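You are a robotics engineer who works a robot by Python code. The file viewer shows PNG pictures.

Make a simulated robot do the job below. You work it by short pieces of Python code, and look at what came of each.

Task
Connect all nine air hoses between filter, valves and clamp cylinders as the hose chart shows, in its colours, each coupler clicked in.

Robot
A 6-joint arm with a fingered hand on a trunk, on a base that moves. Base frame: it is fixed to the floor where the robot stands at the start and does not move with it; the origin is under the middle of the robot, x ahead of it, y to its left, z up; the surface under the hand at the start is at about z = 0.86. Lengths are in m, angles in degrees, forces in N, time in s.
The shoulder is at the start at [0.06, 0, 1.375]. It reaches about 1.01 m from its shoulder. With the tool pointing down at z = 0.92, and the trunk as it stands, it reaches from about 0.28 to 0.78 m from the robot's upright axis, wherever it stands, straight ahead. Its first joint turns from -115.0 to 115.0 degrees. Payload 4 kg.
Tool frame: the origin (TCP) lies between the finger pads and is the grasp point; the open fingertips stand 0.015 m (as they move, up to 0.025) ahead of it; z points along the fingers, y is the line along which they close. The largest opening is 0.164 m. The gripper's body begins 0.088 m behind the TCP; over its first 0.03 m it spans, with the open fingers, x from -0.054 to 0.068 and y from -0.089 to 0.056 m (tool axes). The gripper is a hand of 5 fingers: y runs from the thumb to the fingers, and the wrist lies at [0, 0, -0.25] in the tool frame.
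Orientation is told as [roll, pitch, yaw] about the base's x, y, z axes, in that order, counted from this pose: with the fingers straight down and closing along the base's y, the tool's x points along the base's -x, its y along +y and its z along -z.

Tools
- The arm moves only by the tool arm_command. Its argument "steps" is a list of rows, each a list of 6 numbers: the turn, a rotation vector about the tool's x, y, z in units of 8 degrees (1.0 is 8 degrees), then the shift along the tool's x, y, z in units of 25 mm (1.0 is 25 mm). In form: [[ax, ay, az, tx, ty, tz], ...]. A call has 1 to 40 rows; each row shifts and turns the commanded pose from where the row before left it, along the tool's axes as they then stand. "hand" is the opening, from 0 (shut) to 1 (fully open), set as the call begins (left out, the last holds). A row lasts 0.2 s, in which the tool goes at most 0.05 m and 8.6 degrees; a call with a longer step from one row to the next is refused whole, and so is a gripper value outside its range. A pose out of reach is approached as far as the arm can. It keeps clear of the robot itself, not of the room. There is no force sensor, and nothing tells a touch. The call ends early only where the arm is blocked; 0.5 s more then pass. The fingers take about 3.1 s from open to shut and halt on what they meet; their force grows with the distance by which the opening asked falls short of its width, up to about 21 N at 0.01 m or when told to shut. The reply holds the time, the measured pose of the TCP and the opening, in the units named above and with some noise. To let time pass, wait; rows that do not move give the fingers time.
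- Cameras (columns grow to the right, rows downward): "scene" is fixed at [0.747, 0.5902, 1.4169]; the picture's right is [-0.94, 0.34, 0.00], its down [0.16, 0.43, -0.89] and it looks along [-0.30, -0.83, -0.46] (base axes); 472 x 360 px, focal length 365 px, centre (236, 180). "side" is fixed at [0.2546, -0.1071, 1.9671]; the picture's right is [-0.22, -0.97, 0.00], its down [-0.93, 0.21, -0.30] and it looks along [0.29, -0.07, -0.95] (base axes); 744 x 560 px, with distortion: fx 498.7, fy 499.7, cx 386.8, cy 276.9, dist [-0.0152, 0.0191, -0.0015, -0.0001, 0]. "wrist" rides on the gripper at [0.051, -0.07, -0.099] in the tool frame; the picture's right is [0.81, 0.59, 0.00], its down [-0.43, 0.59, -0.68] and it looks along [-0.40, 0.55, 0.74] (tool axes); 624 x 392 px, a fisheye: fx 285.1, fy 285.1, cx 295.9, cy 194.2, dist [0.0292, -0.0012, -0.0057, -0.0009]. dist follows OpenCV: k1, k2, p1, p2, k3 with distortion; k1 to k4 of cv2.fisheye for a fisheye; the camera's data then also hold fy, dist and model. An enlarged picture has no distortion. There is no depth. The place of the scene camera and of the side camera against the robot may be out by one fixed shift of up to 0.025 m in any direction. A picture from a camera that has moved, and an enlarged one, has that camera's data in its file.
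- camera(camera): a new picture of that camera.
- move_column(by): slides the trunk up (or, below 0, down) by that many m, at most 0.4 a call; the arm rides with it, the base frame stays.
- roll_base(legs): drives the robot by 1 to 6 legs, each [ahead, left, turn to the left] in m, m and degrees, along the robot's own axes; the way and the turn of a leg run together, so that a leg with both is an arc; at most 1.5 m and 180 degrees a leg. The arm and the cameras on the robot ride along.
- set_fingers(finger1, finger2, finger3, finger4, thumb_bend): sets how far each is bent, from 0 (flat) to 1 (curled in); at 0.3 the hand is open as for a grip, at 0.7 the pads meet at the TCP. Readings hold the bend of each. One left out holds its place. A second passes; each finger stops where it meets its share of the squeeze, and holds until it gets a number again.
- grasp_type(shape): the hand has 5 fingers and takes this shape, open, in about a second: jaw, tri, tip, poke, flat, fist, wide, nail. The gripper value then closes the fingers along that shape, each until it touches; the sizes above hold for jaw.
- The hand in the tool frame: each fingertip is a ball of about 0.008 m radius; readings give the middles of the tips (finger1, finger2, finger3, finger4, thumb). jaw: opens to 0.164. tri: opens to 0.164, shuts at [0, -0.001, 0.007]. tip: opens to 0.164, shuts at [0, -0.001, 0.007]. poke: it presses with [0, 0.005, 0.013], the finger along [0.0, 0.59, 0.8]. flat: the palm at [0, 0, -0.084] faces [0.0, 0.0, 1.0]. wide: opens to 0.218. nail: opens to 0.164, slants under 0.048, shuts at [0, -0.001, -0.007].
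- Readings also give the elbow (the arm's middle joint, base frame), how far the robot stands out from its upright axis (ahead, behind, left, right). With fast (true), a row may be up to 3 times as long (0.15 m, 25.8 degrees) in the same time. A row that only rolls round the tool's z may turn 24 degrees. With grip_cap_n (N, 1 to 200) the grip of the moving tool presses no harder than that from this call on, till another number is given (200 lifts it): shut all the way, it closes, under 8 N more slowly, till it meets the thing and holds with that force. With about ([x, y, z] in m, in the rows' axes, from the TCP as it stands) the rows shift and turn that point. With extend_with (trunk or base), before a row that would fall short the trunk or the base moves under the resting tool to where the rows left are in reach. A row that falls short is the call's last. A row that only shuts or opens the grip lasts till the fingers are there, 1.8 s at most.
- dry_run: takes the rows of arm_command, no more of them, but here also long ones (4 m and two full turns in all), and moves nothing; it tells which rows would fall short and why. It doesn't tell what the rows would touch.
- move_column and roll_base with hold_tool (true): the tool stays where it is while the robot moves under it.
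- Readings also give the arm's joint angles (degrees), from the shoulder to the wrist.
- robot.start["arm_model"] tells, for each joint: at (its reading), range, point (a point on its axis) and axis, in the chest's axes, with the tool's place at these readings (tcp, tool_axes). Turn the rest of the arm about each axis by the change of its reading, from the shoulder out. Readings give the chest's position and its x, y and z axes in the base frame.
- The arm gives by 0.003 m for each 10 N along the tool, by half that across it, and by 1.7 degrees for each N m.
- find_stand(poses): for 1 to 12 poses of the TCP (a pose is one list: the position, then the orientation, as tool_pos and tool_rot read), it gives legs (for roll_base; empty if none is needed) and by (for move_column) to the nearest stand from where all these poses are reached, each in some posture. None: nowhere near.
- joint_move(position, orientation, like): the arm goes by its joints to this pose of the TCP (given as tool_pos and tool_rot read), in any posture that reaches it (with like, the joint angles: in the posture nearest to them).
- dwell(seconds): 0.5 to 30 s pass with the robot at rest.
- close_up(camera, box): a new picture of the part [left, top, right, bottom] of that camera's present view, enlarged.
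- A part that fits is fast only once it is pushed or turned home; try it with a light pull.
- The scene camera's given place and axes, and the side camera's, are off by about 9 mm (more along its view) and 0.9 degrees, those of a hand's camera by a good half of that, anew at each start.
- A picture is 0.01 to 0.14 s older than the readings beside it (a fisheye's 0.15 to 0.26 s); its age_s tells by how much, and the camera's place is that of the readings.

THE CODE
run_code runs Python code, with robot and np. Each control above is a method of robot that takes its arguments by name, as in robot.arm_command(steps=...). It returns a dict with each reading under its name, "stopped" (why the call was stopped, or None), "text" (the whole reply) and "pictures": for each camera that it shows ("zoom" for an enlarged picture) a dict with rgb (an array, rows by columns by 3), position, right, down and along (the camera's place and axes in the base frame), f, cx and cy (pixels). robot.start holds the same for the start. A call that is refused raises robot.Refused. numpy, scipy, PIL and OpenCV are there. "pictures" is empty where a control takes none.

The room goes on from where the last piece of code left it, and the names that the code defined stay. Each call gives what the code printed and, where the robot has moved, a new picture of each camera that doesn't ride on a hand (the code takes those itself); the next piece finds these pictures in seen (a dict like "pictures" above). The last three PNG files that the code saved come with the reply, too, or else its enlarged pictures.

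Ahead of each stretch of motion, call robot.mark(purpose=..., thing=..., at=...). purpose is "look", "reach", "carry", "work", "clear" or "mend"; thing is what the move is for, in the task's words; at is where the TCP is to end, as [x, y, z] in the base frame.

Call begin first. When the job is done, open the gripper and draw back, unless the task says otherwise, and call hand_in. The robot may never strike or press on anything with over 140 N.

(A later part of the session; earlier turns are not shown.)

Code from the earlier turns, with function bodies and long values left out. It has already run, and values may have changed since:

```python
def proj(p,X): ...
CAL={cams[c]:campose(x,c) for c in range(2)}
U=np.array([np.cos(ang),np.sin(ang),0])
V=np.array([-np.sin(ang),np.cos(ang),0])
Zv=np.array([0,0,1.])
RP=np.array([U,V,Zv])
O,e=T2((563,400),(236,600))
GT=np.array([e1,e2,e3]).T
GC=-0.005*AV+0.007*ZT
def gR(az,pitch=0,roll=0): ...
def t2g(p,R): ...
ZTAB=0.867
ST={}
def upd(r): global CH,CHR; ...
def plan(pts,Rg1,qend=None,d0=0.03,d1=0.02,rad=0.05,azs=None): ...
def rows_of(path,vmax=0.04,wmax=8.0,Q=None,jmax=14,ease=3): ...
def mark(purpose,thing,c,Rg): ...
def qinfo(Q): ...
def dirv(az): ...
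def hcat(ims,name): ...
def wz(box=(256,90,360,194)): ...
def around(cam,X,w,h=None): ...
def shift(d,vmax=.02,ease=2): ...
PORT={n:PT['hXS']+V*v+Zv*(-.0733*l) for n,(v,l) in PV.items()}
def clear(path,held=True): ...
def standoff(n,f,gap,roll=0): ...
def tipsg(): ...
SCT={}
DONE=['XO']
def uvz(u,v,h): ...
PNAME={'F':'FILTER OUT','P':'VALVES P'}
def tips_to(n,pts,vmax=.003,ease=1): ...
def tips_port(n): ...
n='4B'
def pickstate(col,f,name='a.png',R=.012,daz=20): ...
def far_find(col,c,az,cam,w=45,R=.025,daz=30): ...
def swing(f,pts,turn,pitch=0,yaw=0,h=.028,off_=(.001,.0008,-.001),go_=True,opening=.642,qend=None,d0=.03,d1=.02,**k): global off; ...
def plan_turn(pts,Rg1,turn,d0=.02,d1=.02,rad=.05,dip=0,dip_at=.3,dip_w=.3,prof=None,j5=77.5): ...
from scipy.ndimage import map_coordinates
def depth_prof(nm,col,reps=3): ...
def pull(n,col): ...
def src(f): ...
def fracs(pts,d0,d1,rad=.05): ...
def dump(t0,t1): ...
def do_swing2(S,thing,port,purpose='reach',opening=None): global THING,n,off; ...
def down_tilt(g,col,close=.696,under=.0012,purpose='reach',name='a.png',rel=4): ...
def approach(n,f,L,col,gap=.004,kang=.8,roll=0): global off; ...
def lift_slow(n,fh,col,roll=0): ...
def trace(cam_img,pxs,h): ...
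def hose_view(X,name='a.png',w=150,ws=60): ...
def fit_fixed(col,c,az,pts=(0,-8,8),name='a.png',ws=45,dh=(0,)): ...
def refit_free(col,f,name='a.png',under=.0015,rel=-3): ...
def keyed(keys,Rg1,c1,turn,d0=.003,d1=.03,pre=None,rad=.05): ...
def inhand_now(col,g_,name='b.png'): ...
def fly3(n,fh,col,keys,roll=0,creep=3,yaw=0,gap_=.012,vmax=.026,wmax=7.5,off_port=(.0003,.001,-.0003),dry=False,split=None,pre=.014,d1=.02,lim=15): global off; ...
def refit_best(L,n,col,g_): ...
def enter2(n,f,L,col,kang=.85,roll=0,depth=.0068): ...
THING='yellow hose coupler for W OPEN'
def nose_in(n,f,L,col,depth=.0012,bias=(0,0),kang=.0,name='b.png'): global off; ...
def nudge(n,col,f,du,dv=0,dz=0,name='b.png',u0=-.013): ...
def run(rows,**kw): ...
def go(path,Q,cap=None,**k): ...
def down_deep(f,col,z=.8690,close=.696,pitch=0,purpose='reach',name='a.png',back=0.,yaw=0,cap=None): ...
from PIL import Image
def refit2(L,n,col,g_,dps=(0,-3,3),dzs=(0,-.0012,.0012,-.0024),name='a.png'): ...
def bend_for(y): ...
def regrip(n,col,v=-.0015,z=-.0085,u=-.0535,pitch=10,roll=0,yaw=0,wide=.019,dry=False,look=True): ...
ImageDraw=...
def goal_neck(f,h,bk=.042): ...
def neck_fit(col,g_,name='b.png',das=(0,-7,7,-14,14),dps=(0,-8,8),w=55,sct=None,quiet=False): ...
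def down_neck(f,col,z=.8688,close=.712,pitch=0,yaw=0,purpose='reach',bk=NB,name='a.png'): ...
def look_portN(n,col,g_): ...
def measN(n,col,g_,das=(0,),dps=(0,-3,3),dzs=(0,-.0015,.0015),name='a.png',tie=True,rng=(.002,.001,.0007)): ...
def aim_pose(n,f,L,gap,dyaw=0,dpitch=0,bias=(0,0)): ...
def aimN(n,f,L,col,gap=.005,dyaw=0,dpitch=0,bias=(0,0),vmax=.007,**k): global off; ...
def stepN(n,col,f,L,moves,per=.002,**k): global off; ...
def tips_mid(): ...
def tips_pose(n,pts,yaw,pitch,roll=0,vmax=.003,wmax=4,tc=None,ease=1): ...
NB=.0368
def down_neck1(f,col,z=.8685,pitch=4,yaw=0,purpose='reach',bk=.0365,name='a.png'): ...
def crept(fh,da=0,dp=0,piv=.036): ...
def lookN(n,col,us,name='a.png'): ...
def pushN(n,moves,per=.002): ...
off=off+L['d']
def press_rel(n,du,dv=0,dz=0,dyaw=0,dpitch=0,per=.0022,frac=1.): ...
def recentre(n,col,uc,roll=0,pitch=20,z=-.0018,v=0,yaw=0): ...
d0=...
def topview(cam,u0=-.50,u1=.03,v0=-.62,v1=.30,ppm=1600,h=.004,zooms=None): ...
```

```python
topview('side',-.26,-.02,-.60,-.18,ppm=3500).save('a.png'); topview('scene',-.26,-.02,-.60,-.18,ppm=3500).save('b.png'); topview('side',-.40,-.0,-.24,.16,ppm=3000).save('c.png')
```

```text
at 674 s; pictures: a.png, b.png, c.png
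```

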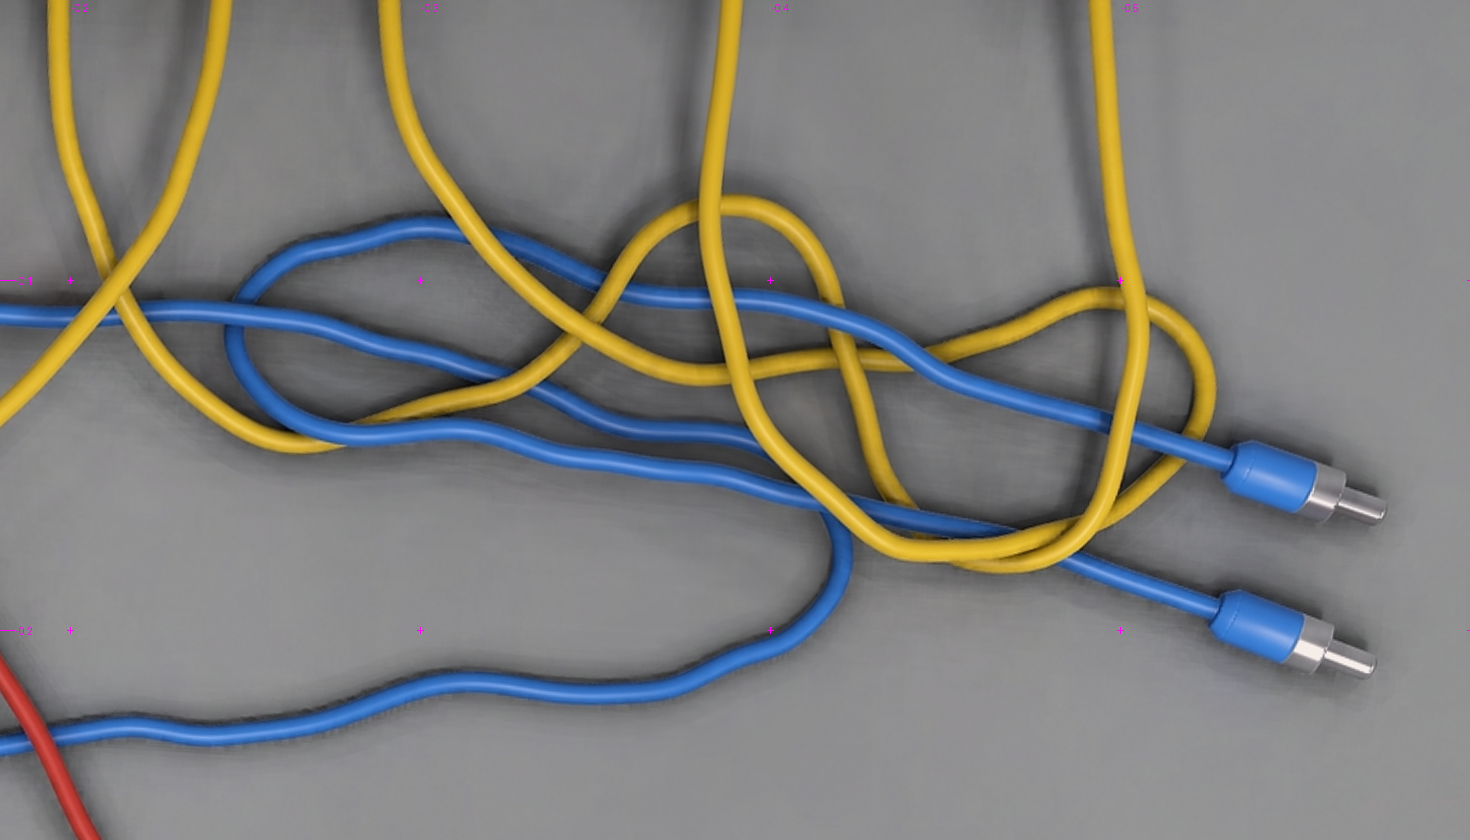

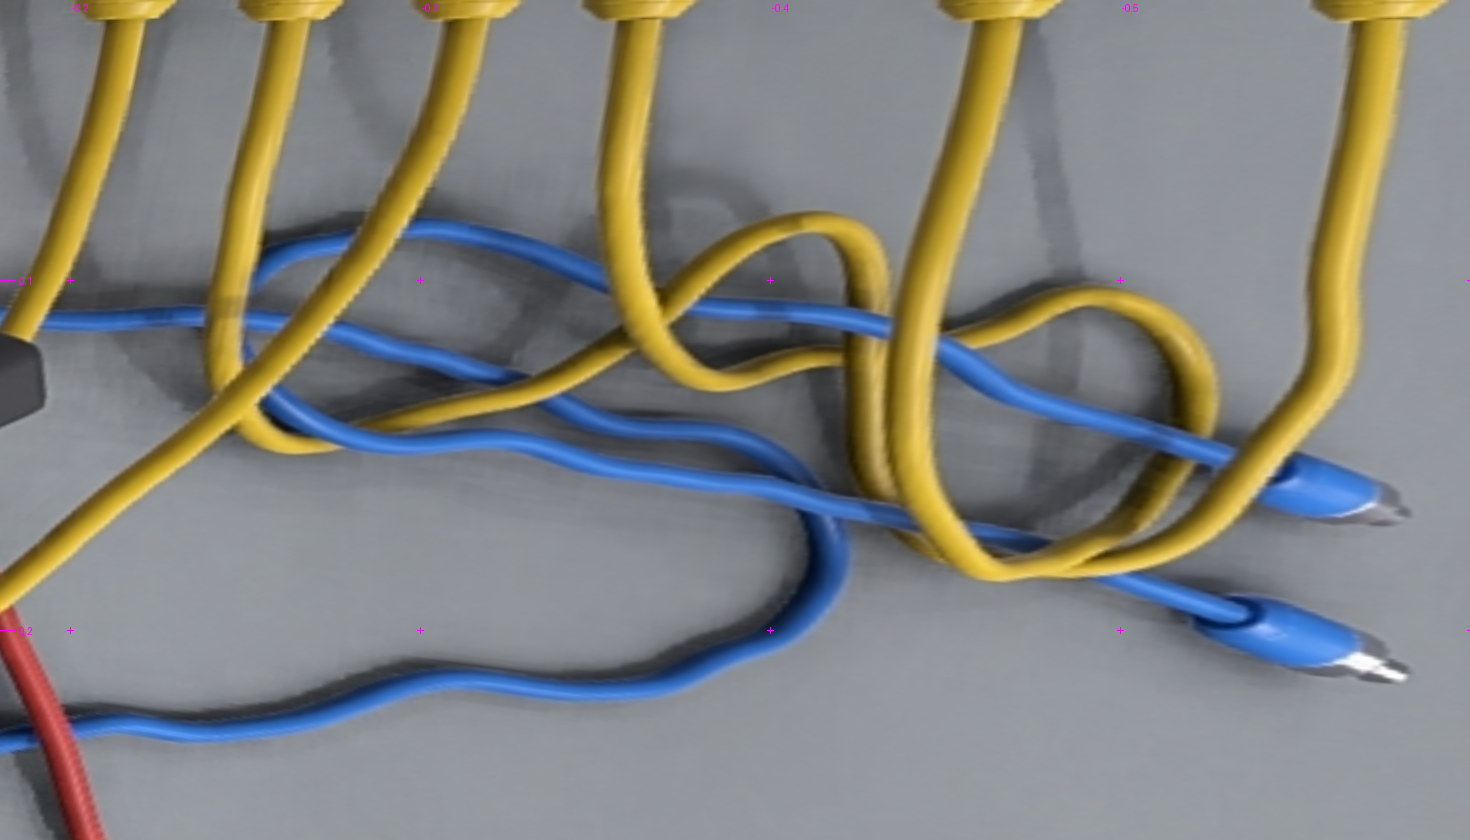

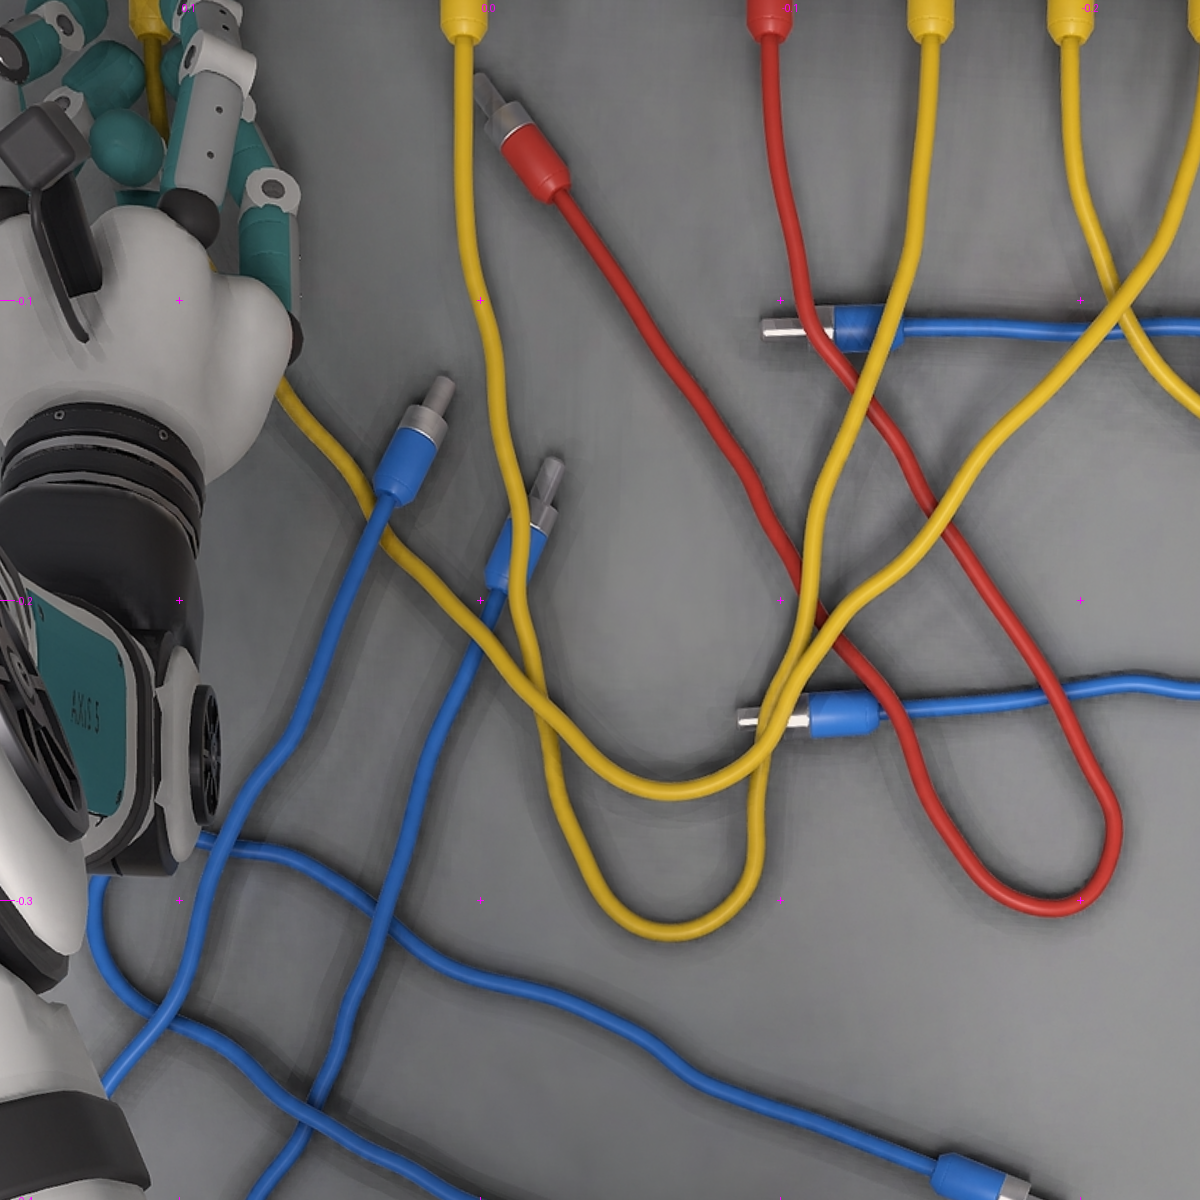

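```python
print({k:np.round(RP@(v-O)+[0,0,O[2]-ZTAB],4) for k,v in PORT.items()}); print(PNAME); print(SCT.keys())
f,im=far_find('r',uvz(-.037,-.008,.0073),24,'side'); hcat([im],'a.png')
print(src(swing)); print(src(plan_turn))
print(np.round((ST['tips']-GC)@GT*1000,1))
```

```text
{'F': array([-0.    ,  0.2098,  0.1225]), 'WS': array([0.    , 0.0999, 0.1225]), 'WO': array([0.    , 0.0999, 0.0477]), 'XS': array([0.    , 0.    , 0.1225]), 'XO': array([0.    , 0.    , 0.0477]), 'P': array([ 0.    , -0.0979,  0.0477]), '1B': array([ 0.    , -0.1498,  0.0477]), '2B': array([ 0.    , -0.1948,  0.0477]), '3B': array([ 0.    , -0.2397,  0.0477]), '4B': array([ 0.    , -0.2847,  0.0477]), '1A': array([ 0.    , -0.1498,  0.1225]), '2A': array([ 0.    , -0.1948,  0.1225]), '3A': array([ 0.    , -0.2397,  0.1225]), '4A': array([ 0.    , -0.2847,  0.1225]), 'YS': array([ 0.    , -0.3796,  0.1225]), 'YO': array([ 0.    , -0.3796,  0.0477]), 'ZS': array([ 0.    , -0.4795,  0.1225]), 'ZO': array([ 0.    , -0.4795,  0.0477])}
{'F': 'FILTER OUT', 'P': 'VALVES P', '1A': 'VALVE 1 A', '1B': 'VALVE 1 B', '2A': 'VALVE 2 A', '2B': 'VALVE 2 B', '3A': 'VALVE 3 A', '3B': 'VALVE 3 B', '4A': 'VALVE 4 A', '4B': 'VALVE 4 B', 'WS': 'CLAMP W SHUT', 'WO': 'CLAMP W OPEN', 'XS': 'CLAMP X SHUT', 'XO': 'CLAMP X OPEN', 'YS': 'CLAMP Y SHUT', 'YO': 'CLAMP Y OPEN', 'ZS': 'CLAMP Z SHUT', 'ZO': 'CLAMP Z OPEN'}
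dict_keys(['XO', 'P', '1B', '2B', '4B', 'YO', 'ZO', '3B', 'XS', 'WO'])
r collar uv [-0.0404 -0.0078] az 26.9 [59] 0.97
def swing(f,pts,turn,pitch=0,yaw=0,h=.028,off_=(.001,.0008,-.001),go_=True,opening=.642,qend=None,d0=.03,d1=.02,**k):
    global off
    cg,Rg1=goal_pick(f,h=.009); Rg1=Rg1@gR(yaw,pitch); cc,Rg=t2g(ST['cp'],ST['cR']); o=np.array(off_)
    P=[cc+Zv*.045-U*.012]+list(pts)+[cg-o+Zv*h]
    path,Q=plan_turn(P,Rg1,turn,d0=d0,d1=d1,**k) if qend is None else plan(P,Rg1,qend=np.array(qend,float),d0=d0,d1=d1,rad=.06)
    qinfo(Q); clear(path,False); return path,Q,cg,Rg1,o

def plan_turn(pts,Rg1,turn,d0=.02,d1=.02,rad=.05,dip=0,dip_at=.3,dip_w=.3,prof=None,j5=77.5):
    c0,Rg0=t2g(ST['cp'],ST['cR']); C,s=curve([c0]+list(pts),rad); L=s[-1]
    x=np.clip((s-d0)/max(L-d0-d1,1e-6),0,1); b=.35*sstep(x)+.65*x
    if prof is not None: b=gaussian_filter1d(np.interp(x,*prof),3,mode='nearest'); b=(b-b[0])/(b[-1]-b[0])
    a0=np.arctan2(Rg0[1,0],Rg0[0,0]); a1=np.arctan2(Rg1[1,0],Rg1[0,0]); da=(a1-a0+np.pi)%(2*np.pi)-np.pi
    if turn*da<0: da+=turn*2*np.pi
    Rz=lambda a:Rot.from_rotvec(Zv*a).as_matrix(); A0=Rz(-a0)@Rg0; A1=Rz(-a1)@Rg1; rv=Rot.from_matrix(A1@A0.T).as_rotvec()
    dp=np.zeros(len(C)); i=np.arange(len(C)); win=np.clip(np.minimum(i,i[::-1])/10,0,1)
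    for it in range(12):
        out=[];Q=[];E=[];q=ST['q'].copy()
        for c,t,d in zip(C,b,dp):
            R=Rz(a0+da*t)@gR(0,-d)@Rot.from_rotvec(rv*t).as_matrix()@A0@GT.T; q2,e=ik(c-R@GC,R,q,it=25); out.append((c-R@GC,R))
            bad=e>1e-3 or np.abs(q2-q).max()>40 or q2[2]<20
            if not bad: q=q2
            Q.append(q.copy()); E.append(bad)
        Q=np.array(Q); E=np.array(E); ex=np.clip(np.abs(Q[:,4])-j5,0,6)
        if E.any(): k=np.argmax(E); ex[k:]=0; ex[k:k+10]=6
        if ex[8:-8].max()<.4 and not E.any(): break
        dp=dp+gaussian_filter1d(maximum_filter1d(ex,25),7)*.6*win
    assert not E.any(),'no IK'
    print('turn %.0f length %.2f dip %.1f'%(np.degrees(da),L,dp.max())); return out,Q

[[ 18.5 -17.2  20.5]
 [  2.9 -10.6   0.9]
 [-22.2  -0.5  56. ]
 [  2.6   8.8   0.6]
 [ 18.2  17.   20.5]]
at 674 s; pictures: a.png
```

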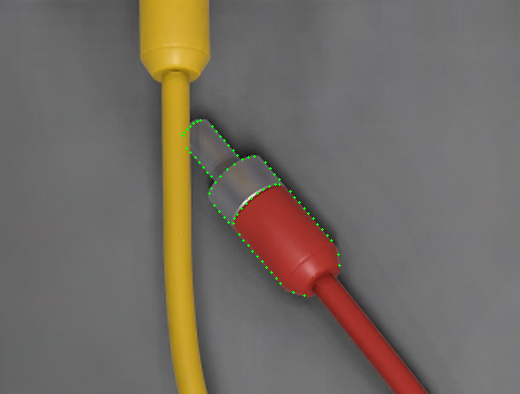

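```python
def swingN(f,pts,turn,thing,port,off_=(.0005,.0005,0),pitch=4,yaw=0,h=.024,opening=.668,thumb=None,f1=None,purpose='reach',first=(-.015,0,.04),dry=False,vmax=.03,d0=.02,d1=.04,hz=.04,qend=None,roll=0,**k):
    global off,THING,n
    cg,Rg1=goal_neck(f,h,NB); Rg1=Rg1@gR(yaw,pitch,roll); cc,Rg=t2g(ST['cp'],ST['cR']); o=np.array(off_)
    P=([cc+RP.T@np.array(first)] if first is not None else [])+list(pts)+[cg-o+Zv*hz,cg-o]
    path,Q=plan_turn(P,Rg1,turn,d0=d0,d1=d1,rad=.04,**k) if qend is None else plan(P,Rg1,qend=np.array(qend,float),d0=d0,d1=d1,rad=.05)
    qinfo(Q); clear(path,False); print('rows',len(rows_of(path,Q=Q,vmax=vmax,wmax=8)))
    if dry: return path,Q
    fs=dict(finger2=opening,finger4=opening)
    if thumb: fs['thumb_bend']=thumb
    if f1: fs['finger1']=f1
    mark('clear',THING+' at '+PNAME[n],P[0],Rg); upd(robot.set_fingers(**fs))
    THING=thing; n=port; mark(purpose,THING,cg-Zv*(h-.008),Rg1); go(path,Q,vmax=vmax,wmax=8); off=o.copy(); tipsg()
_=swingN(f,[uvz(-.07,.03,.09)],1,'red hose coupler for FILTER OUT','F',dry=True,h=.03,hz=.045)
```

```text
turn 36 length 0.20 dip 0.0
q min [-13.  65.  94. -55. -61. 141.] max [ 19.  78. 108.  24. -43. 158.] end [ 19.  73.  95. -55. -44. 157.] ok True
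max u (mm) [-24. -31. -36. -38. -37. -36. -35. -34. -32. -32. -32.] worst -24
min h (mm) [33. 51. 70. 78. 79. 78. 75. 70. 59. 40. 20.] worst 20
nose pitch [20, 20, 18, 16, 13, 11, 8, 6, 4, 4, 4]
rows 10
at 674 s; pictures: none, as the robot has not moved
```

```python
swingN(f,[uvz(-.07,.03,.09)],1,'red hose coupler for FILTER OUT','F',h=.03,hz=.045,thumb=.52,vmax=.025)
f=pickstate('r',f)
```

```text
turn 36 length 0.20 dip 0.0
q min [-13.  65.  94. -55. -61. 141.] max [ 19.  78. 108.  24. -43. 158.] end [ 19.  73.  95. -55. -44. 157.] ok True
max u (mm) [-24. -31. -36. -38. -37. -36. -35. -34. -32. -32. -32.] worst -24
min h (mm) [33. 51. 70. 78. 79. 78. 75. 70. 59. 40. 20.] worst 20
nose pitch [20, 20, 18, 16, 13, 11, 8, 6, 4, 4, 4]
rows 11
t 678.7 pinch [ 0.6898 -0.0625  0.8908] err(mm,g-frame) [ 1.8  0.3 -0.3] rot [ 0.07  0.04 -0.23] q [ 18.7  72.7  94.6 -54.2 -43.9 157.1]
  f2 [ -0.6 -15.   -0. ] f4 [-0.2 15.3 -0.5] [0.6, 0.66, 1.0, 0.66, 0.52]
r collar uv [-0.0409 -0.0082] az 26.2 [67] 1.0
pinch goal in hand frame [ 13.6   0.3 -23. ] daz -0.7 | hand higher than thought: camera -1.6 reading -0.2
at 681 s; pictures: scene, side, a.png
```

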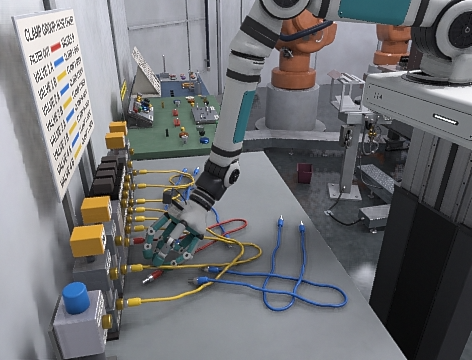

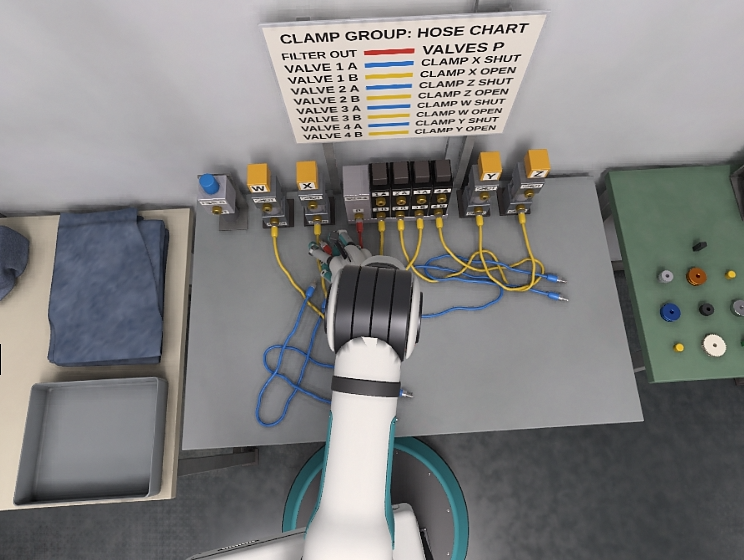

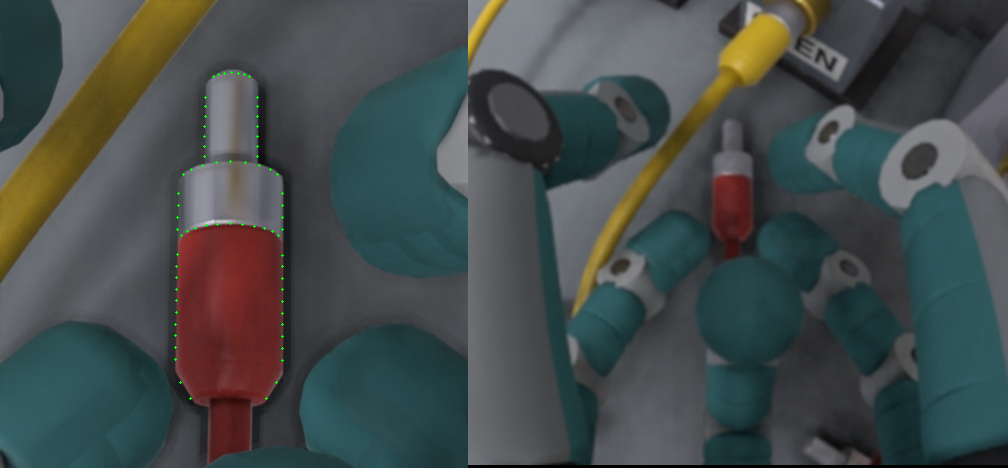

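```python
fh=down_neck1(f,'r',z=.8680,bk=.0365)
```

```text
t 682.5 pinch [ 0.6885 -0.0634  0.8692] err(mm,g-frame) [ 0.7 -0.4  1. ] rot [ 0.02 -0.08 -0.09] q [ 18.6  76.1  92.  -52.9 -44.3 156.1]
  f2 [ -0.6 -15.   -0. ] f4 [-0.2 15.3 -0.5] [0.6, 0.66, 1.0, 0.66, 0.52]
  tips h [8.1 7.6]
in hand: collar [36.   0.5 -3.6] yaw -0.4 pitch -3.2 | world pitch 0.8 | rear from tips [ 4.1  0.6 -1.6] [64, 26] 1.0 gap 30.3
at 683 s; pictures: scene, side, a.png
```

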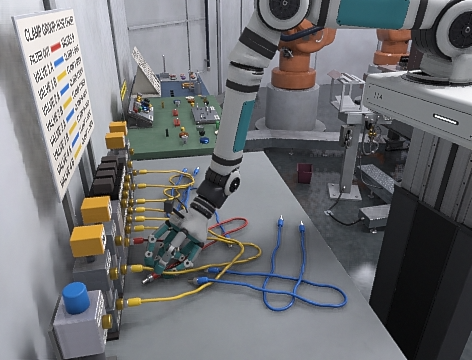

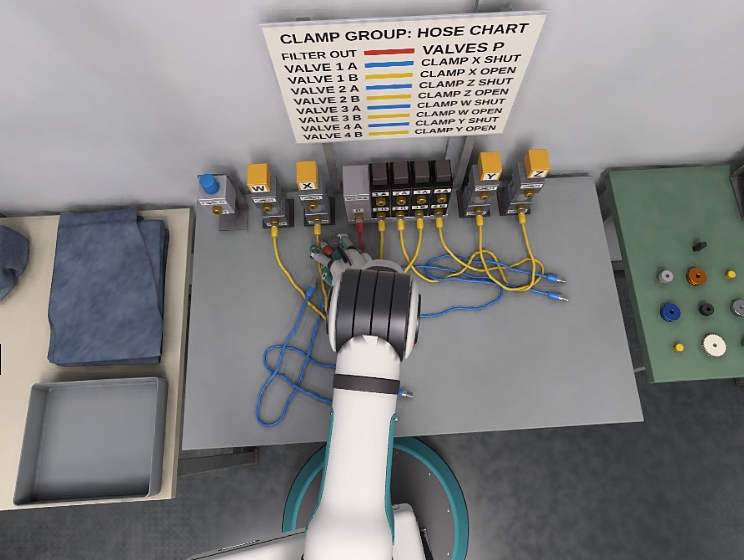

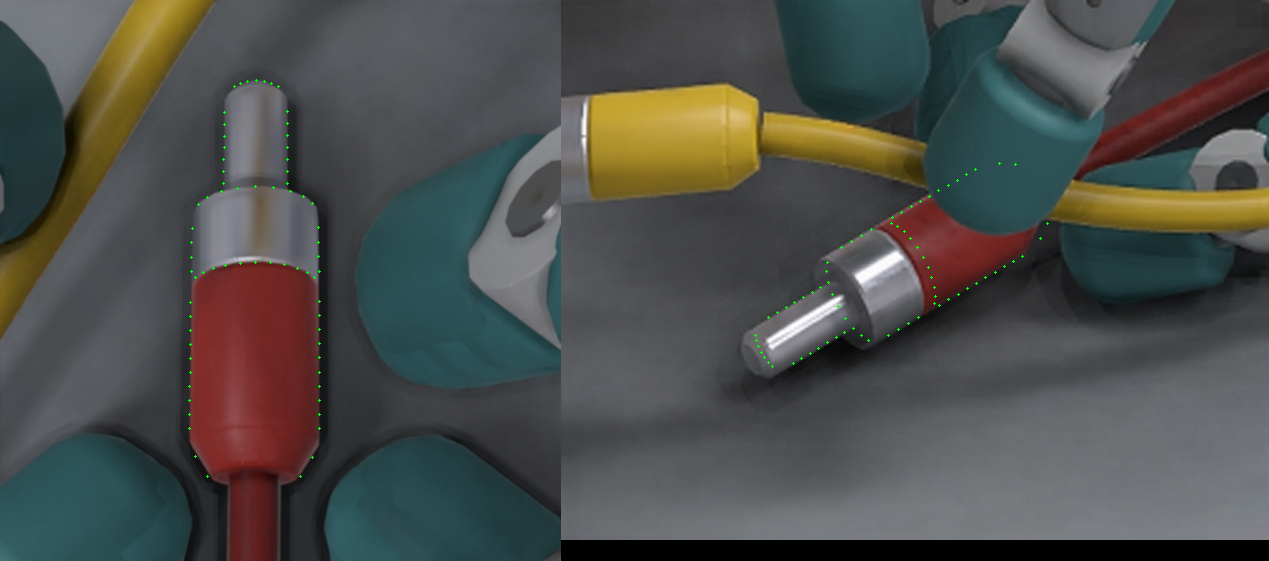

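```python
upd(robot.set_fingers(finger2=.716,finger4=.716)); tipsg()
fh=neck_fit('r',crept(fh)|dict(c=fh['c']+np.array([.002,0,0])),'a.png',das=(0,),dps=(0,))
```

```text
f2 [ 1.8 -9.2  2. ] f4 [1.5 8.9 1.7] [0.6, 0.69, 1.0, 0.69, 0.52]
in hand: collar [37.8  0.4 -4.3] yaw 0.5 pitch -3.4 | world pitch 0.6 | rear from tips [ 3.8  0.3 -4.3] [68, 31] 0.98 gap 18.1
at 684 s; pictures: scene, side, a.png
```

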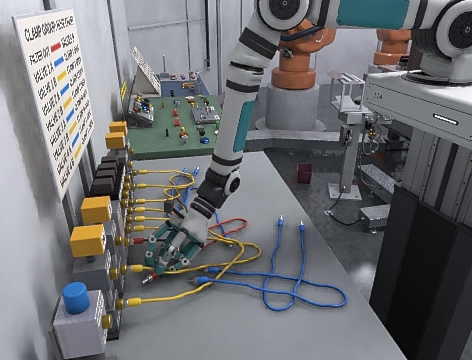

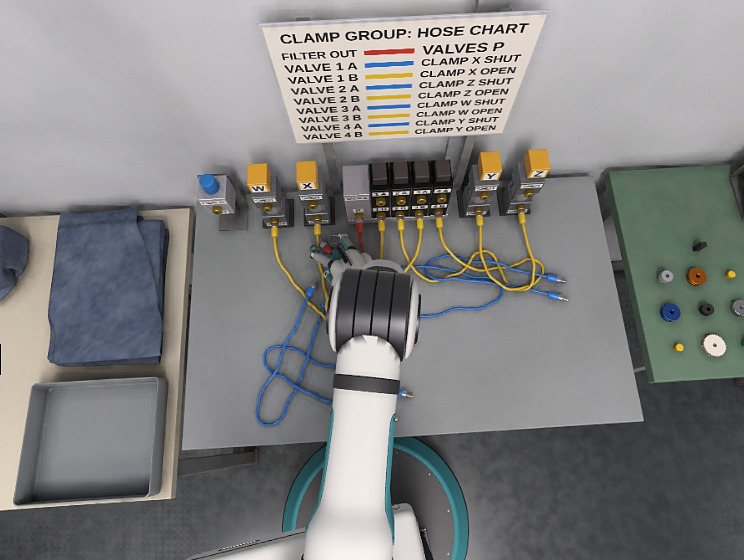

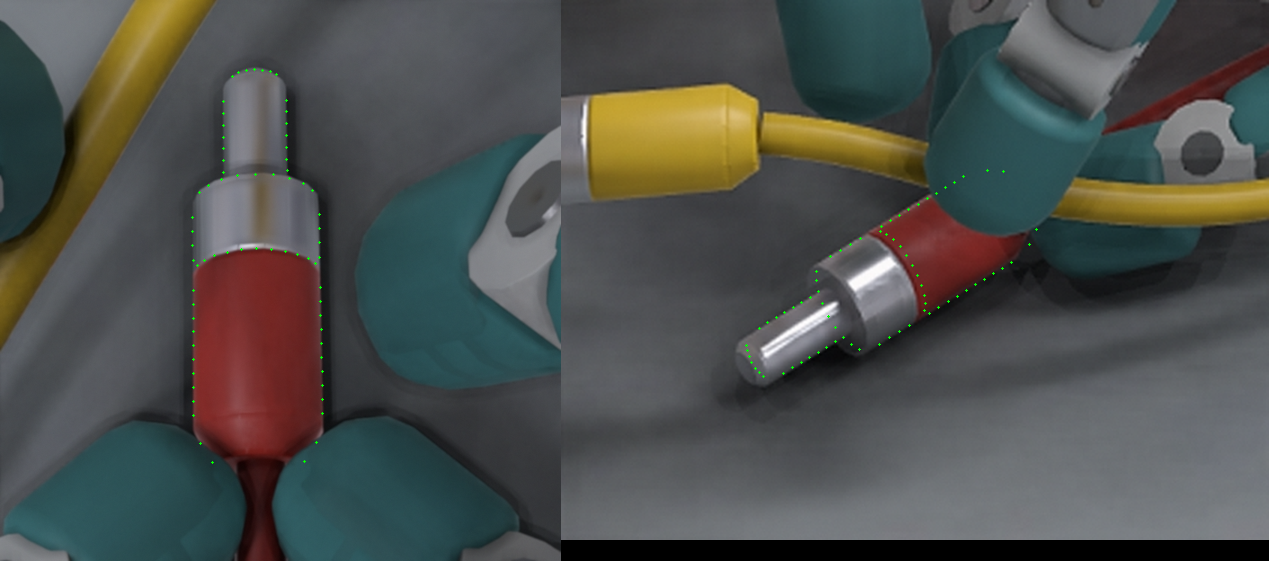

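```python
cc,Rg=t2g(ST['cp'],ST['cR']); print(RP@(cc-O))
cF,RgF=standoff('F',fh,.008); mark('carry',THING,cF,RgF)
a=dirv(26.2)
path,Q=plan([cc+Zv*.012,cc+Zv*.02-a*.028-V*.003,cc+Zv*.052-a*.03-V*.003],gR(30,13),d0=.015,d1=.001,rad=.012); qinfo(Q)
go(path,Q,vmax=.009,wmax=4,ease=2); tipsg()
fh=neck_fit('r',fh,das=(0,5,-5),dps=(0,5,10),w=80)
```

```text
[-0.0709 -0.0301 -0.1155]
q min [ 19.  72.  92. -60. -56. 153.] max [ 25.  76.  99. -53. -44. 156.] end [ 25.  72.  99. -60. -56. 153.] ok True
t 686.8 pinch [ 0.6621 -0.0793  0.9192] err(mm,g-frame) [ 1.4 -0.6 -1.2] rot [-0.02  0.08 -0.15] q [ 25.1  72.2  98.7 -59.7 -56.2 152.9]
  f2 [ 1.8 -9.2  2. ] f4 [1.5 8.9 1.7] [0.6, 0.7, 1.0, 0.69, 0.52]
in hand: collar [38.6 -1.8 -6. ] yaw -2.5 pitch -4.9 | world pitch 8.1 | rear from tips [ 4.7 -0.3 -5.1] [48, 45] 0.91 gap 18.1
at 687 s; pictures: scene, side, b.png
```

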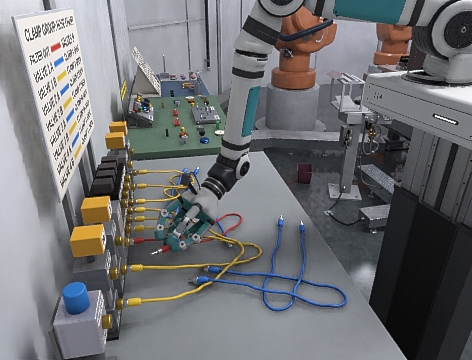

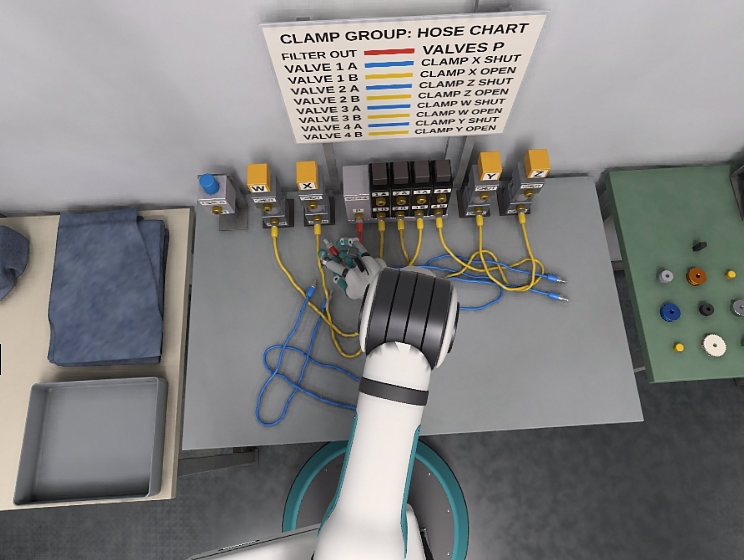

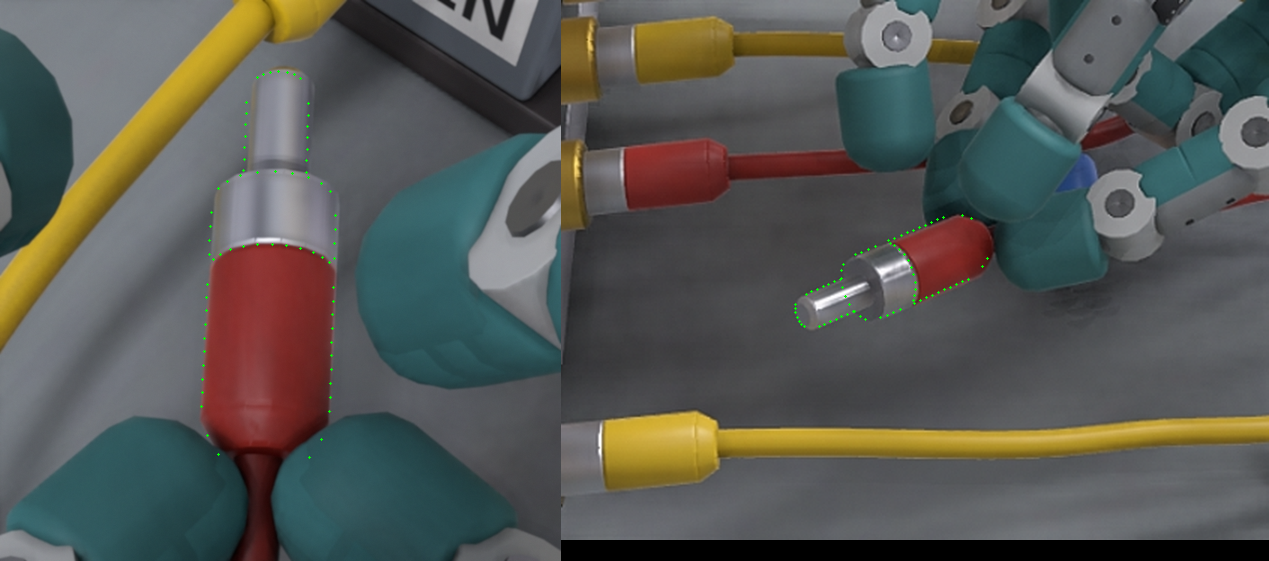

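```python
def keyed_to(keys,d1=.002):
    k=keys[-1]; return keyed(keys[:-1],gR(k[3],k[4],k[5] if len(k)>5 else 0),uvz(*k[:3]),0,d1=d1)
path,Q,ix=keyed_to([(-.10,.02,.068,46,14),(-.11,.12,.072,56,13),(-.12,.235,.082,56,14)]); qinfo(Q); clear(path)
go(path,Q,vmax=.022,wmax=6,ease=3); tipsg()
fh=neck_fit('r',fh,das=(0,6,-6,12),dps=(0,5,10),w=80)
```

```text
q min [ -2.  72.  91. -78. -58. 153.] max [ 25.  73.  99. -60. -54. 162.] end [ -2.  72.  92. -62. -54. 160.] ok True
max u (mm) [-61. -62. -63. -65. -67. -69. -71. -74. -76. -79. -81.] worst -61
min h (mm) [49. 52. 55. 58. 60. 61. 62. 64. 67. 69. 72.] worst 49
nose pitch [13, 14, 14, 14, 14, 13, 13, 13, 13, 14, 14]
t 691.7 pinch [0.6865 0.2067 0.942 ] err(mm,g-frame) [ 1.9 -2.5 -1.5] rot [ 0.07  0.2  -0.15] q [ -2.3  71.6  92.1 -62.5 -53.3 160.4]
  f2 [ 1.  -7.6  3.2] f4 [ 2.7 10.   1.7] [0.6, 0.7, 1.0, 0.68, 0.52]
in hand: collar [38.3  2.8 -3.8] yaw 3.0 pitch 0.3 | world pitch 14.3 | rear from tips [ 4.1 -0.1 -6.4] [64, 16] 0.97 gap 17.7
at 692 s; pictures: scene, side, b.png
```

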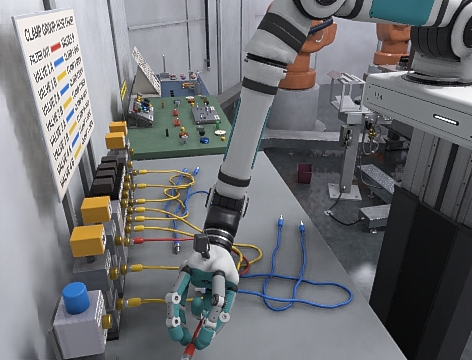

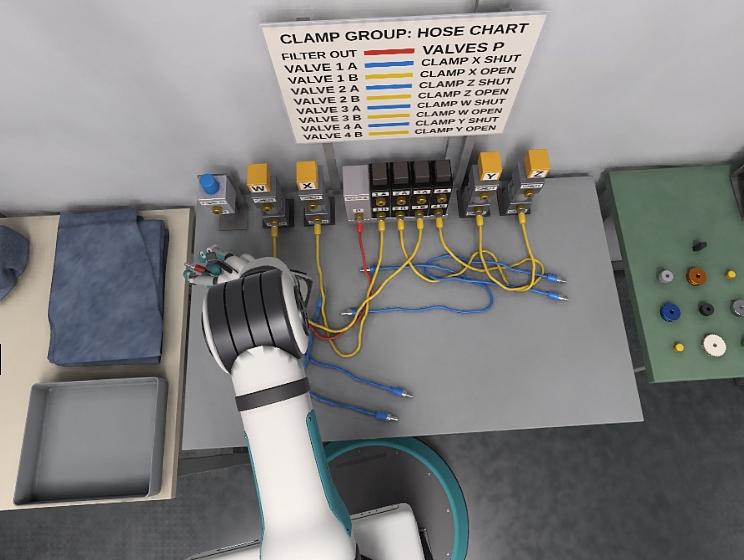

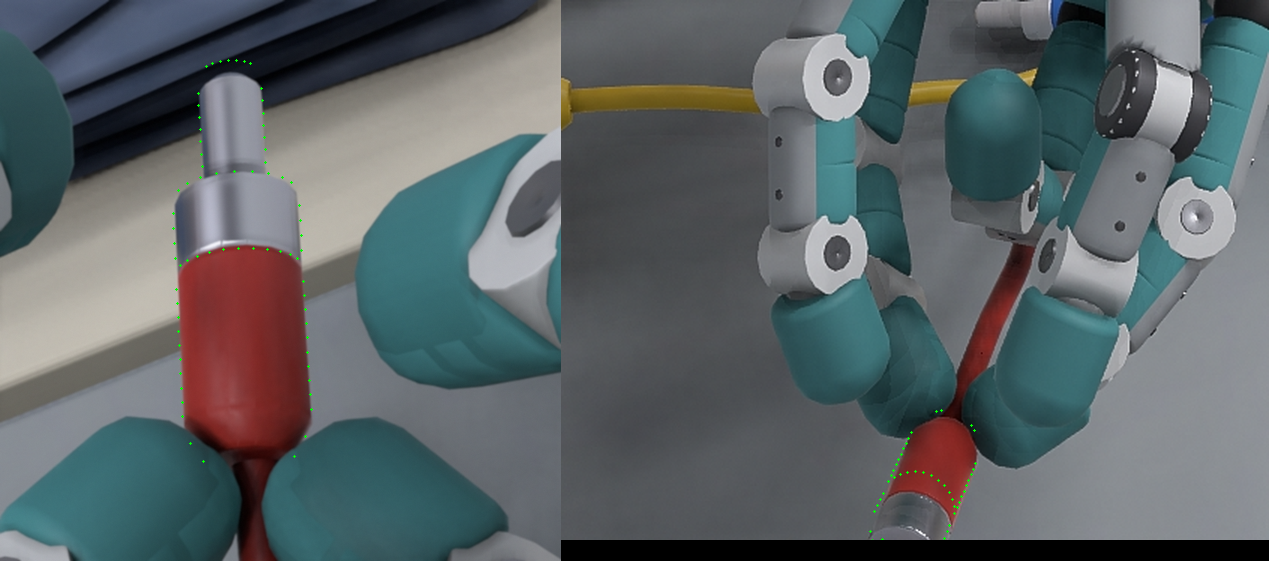

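```python
topview('side',-.5,.03,-.5,.32,ppm=1700).save('a.png')
cc,Rg=t2g(ST['cp']+off,ST['cR']); z=around('scene',cc,30); z2=wz((286,150,336,190))
hcat([Image.fromarray(z['rgb']).resize((708,540),Image.BICUBIC),Image.fromarray(z2['rgb'])],'b.png')
```

```text
at 692 s; pictures: a.png, b.png
```

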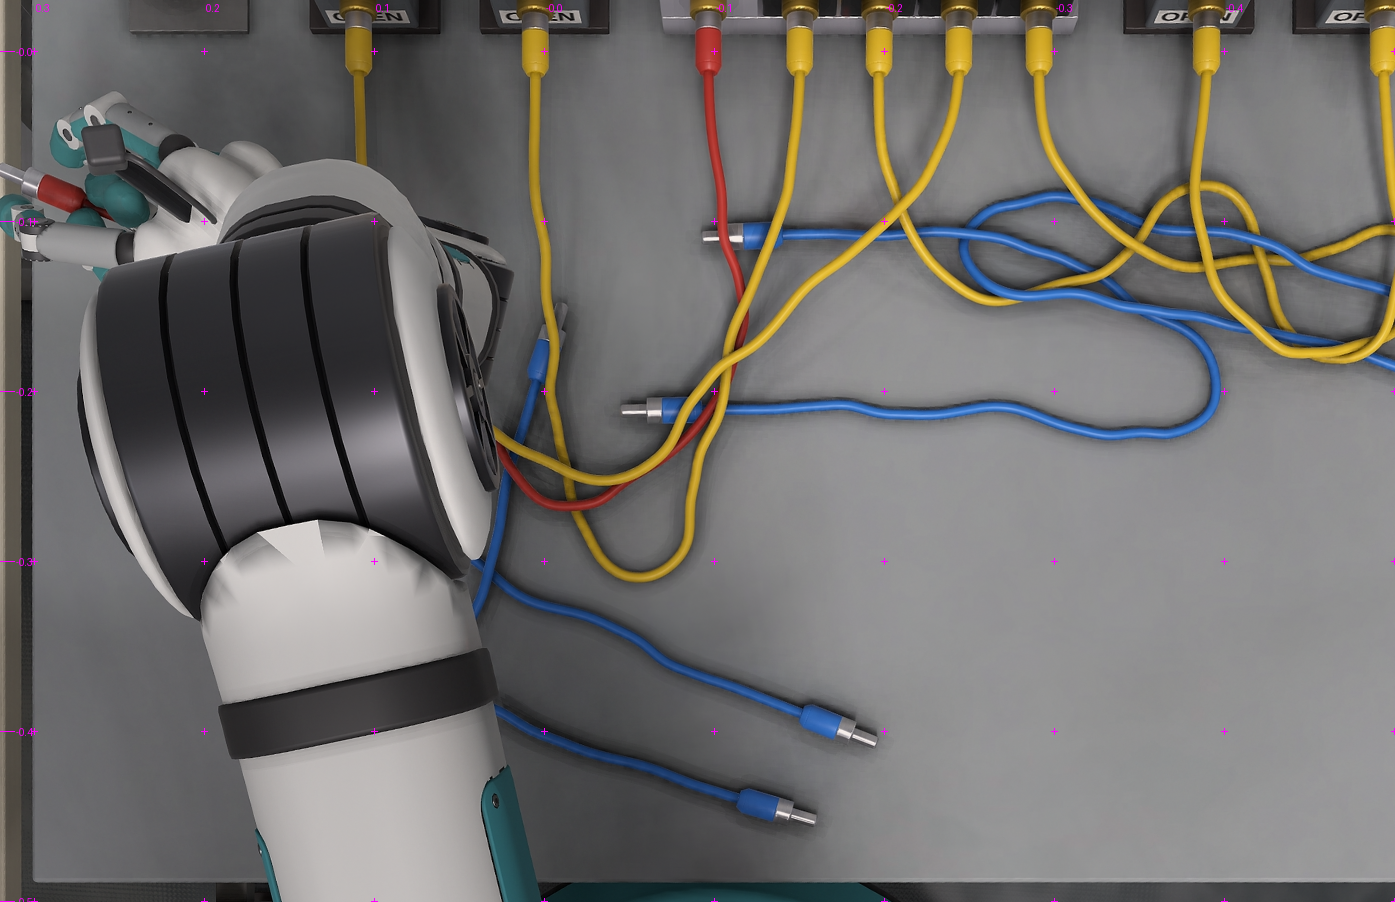

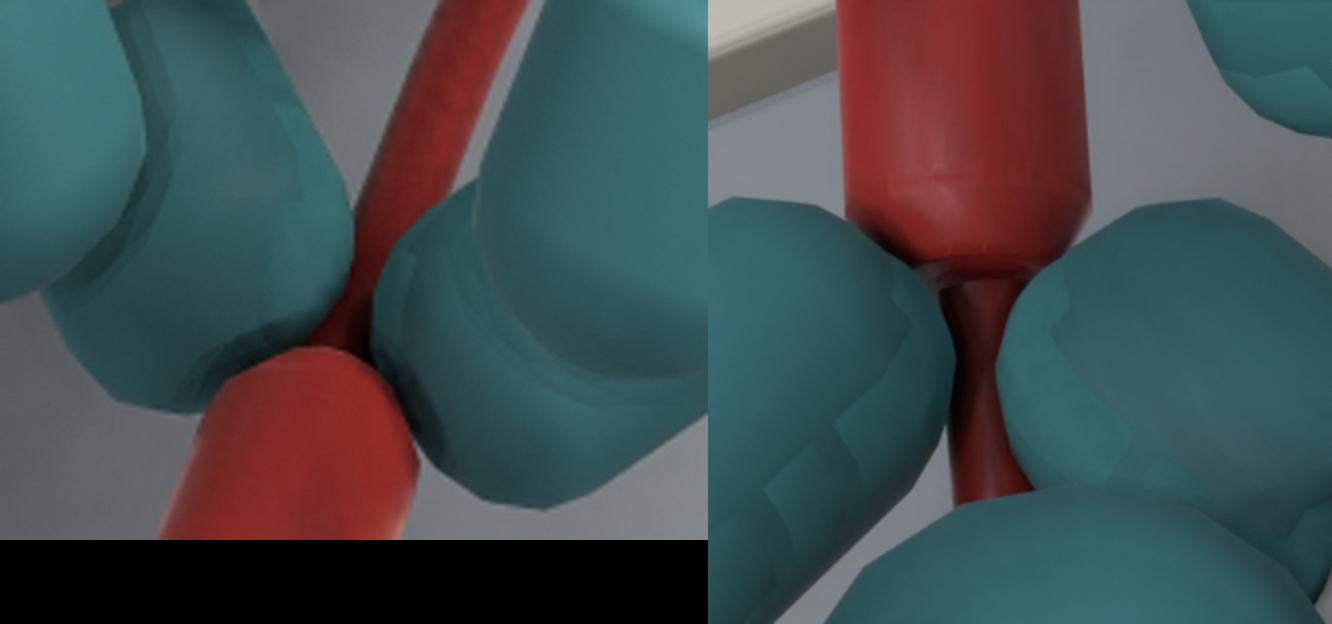

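```python
path,Q,ix=keyed_to([(-.092,.256,.052,48,11),(-.077,.252,.022,43,5),(-.077,.252,.0115,43,4)]); qinfo(Q); clear(path)
mark('mend',THING,uvz(-.077,.252,.008),gR(43,4)); go(path,Q,vmax=.010,wmax=4,ease=2); tipsg()
upd(robot.set_fingers(finger2=.686,finger4=.686,thumb_bend=.60)); tipsg()
cc,_=t2g(ST['cp'],ST['cR']); shift(Zv*(.8674-cc[2]),vmax=.002,ease=1); tipsg()
fh=neck_fit('r',dict(c=np.array([.038,.001,-.0035]),az=2,pt=-4),das=(0,6,-6),dps=(0,))
```

```text
q min [ -9.  72.  82. -62. -54. 159.] max [ -2.  79.  92. -47. -37. 162.] end [ -9.  79.  82. -48. -37. 162.] ok True
max u (mm) [-81. -77. -72. -66. -61. -55. -50. -45. -41. -37. -36.] worst -36
min h (mm) [72. 66. 61. 55. 48. 42. 34. 27. 19. 10.  2.] worst 2
nose pitch [14, 14, 13, 13, 12, 11, 10, 8, 6, 5, 4]
t 694.1 pinch [0.7299 0.2157 0.8728] err(mm,g-frame) [ 0.9 -1.1  0.2] rot [ 0.13 -0.04  0.14] q [ -8.4  78.8  81.3 -48.4 -37.2 162.9]
  f2 [ 1.  -7.6  3.2] f4 [1.2 9.1 0.4] [0.6, 0.7, 1.0, 0.68, 0.52]
  f2 [  0.8 -11.9   0.7] f4 [ 0.6 11.8  1.3] [0.6, 0.68, 1.0, 0.68, 0.6]
t 696.1 pinch [0.7302 0.2158 0.8676] err(mm,g-frame) [ 1.2 -1.2  0.1] rot [ 0.13 -0.04  0.14] q [ -8.5  79.6  80.6 -48.2 -37.3 162.7]
  f2 [  0.  -11.8   1.5] f4 [ 1.1 10.5  1.1] [0.6, 0.68, 1.0, 0.68, 0.6]
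in hand: collar [34.9  2.8 -4.9] yaw 6.4 pitch 0.3 | world pitch 4.3 | rear from tips [ 2.2 -0.1 -6.4] [54, 0] 1.0 gap 22.4
at 696 s; pictures: scene, side, b.png
```

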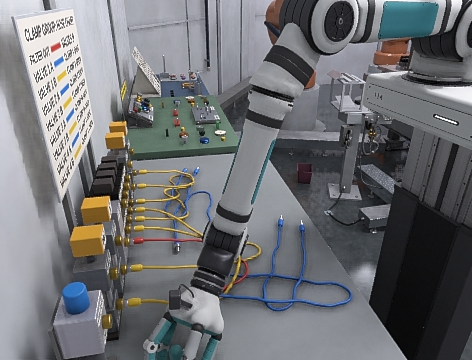

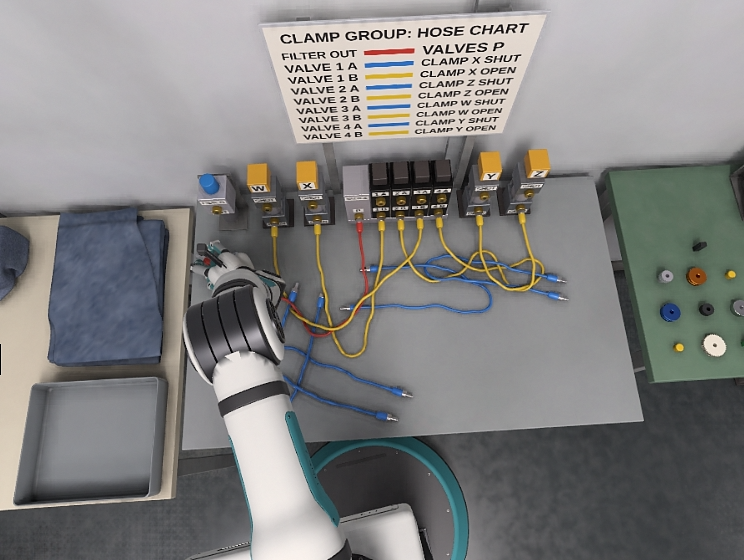

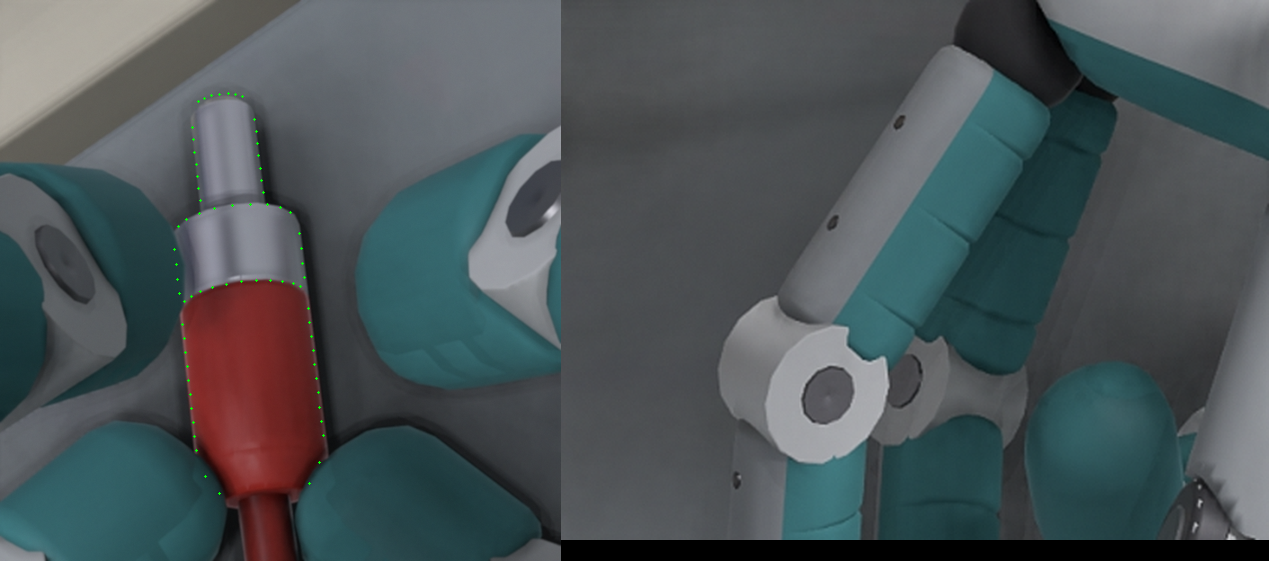

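```python
def visgap():
    """gap between the two fingertips as the hand camera sees it, mm"""
    z=wz((286,150,336,190)); im=z['rgb'].astype(float); t=((im[...,1]-im[...,0])>12)&((im[...,2]-im[...,0])>8)&(im[...,1]>im[...,2]*.85); H,W=t.shape; out=[]
    for y in range(int(H*.35),int(H*.75),3):
        r=t[y]; idx=np.where(~r[120:W-120])[0]
        if len(idx): out.append(len(idx))
    return min(out)/(W/50)*.47
shift(-Zv*.0015-dirv(43)*.0005,vmax=.002,ease=1); tipsg(); print('vis gap',visgap())
upd(robot.set_fingers(finger2=.716,finger4=.716)); tipsg(); c,_=t2g(ST['p'],ST['R']); print(c,'vis gap',visgap())
fh=neck_fit('r',dict(c=np.array([.038,.003,-.003]),az=5,pt=-4),das=(0,),dps=(0,))
```

```text
t 697.1 pinch [0.7305 0.2157 0.8671] err(mm,g-frame) [ 1.9 -1.5  1. ] rot [ 0.16 -0.33  0.28] q [ -8.4  79.7  80.4 -48.2 -37.4 162.7]
  f2 [ -0.5 -11.    2.6] f4 [ 1.7 11.8  1.7] [0.6, 0.69, 1.0, 0.68, 0.6]
vis gap 4.330929487179487
  f2 [  2.3 -11.3   1.4] f4 [1.9 8.6 2.4] [0.6, 0.68, 1.0, 0.69, 0.6]
[0.7305 0.2154 0.8674] vis gap 1.8076923076923075
in hand: collar [37.4  1.3 -2.9] yaw 3.1 pitch -2.8 | world pitch 1.2 | rear from tips [ 3.1  1.  -3.2] [60, 0] 0.98 gap 19.9
at 699 s; pictures: scene, side, b.png
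```

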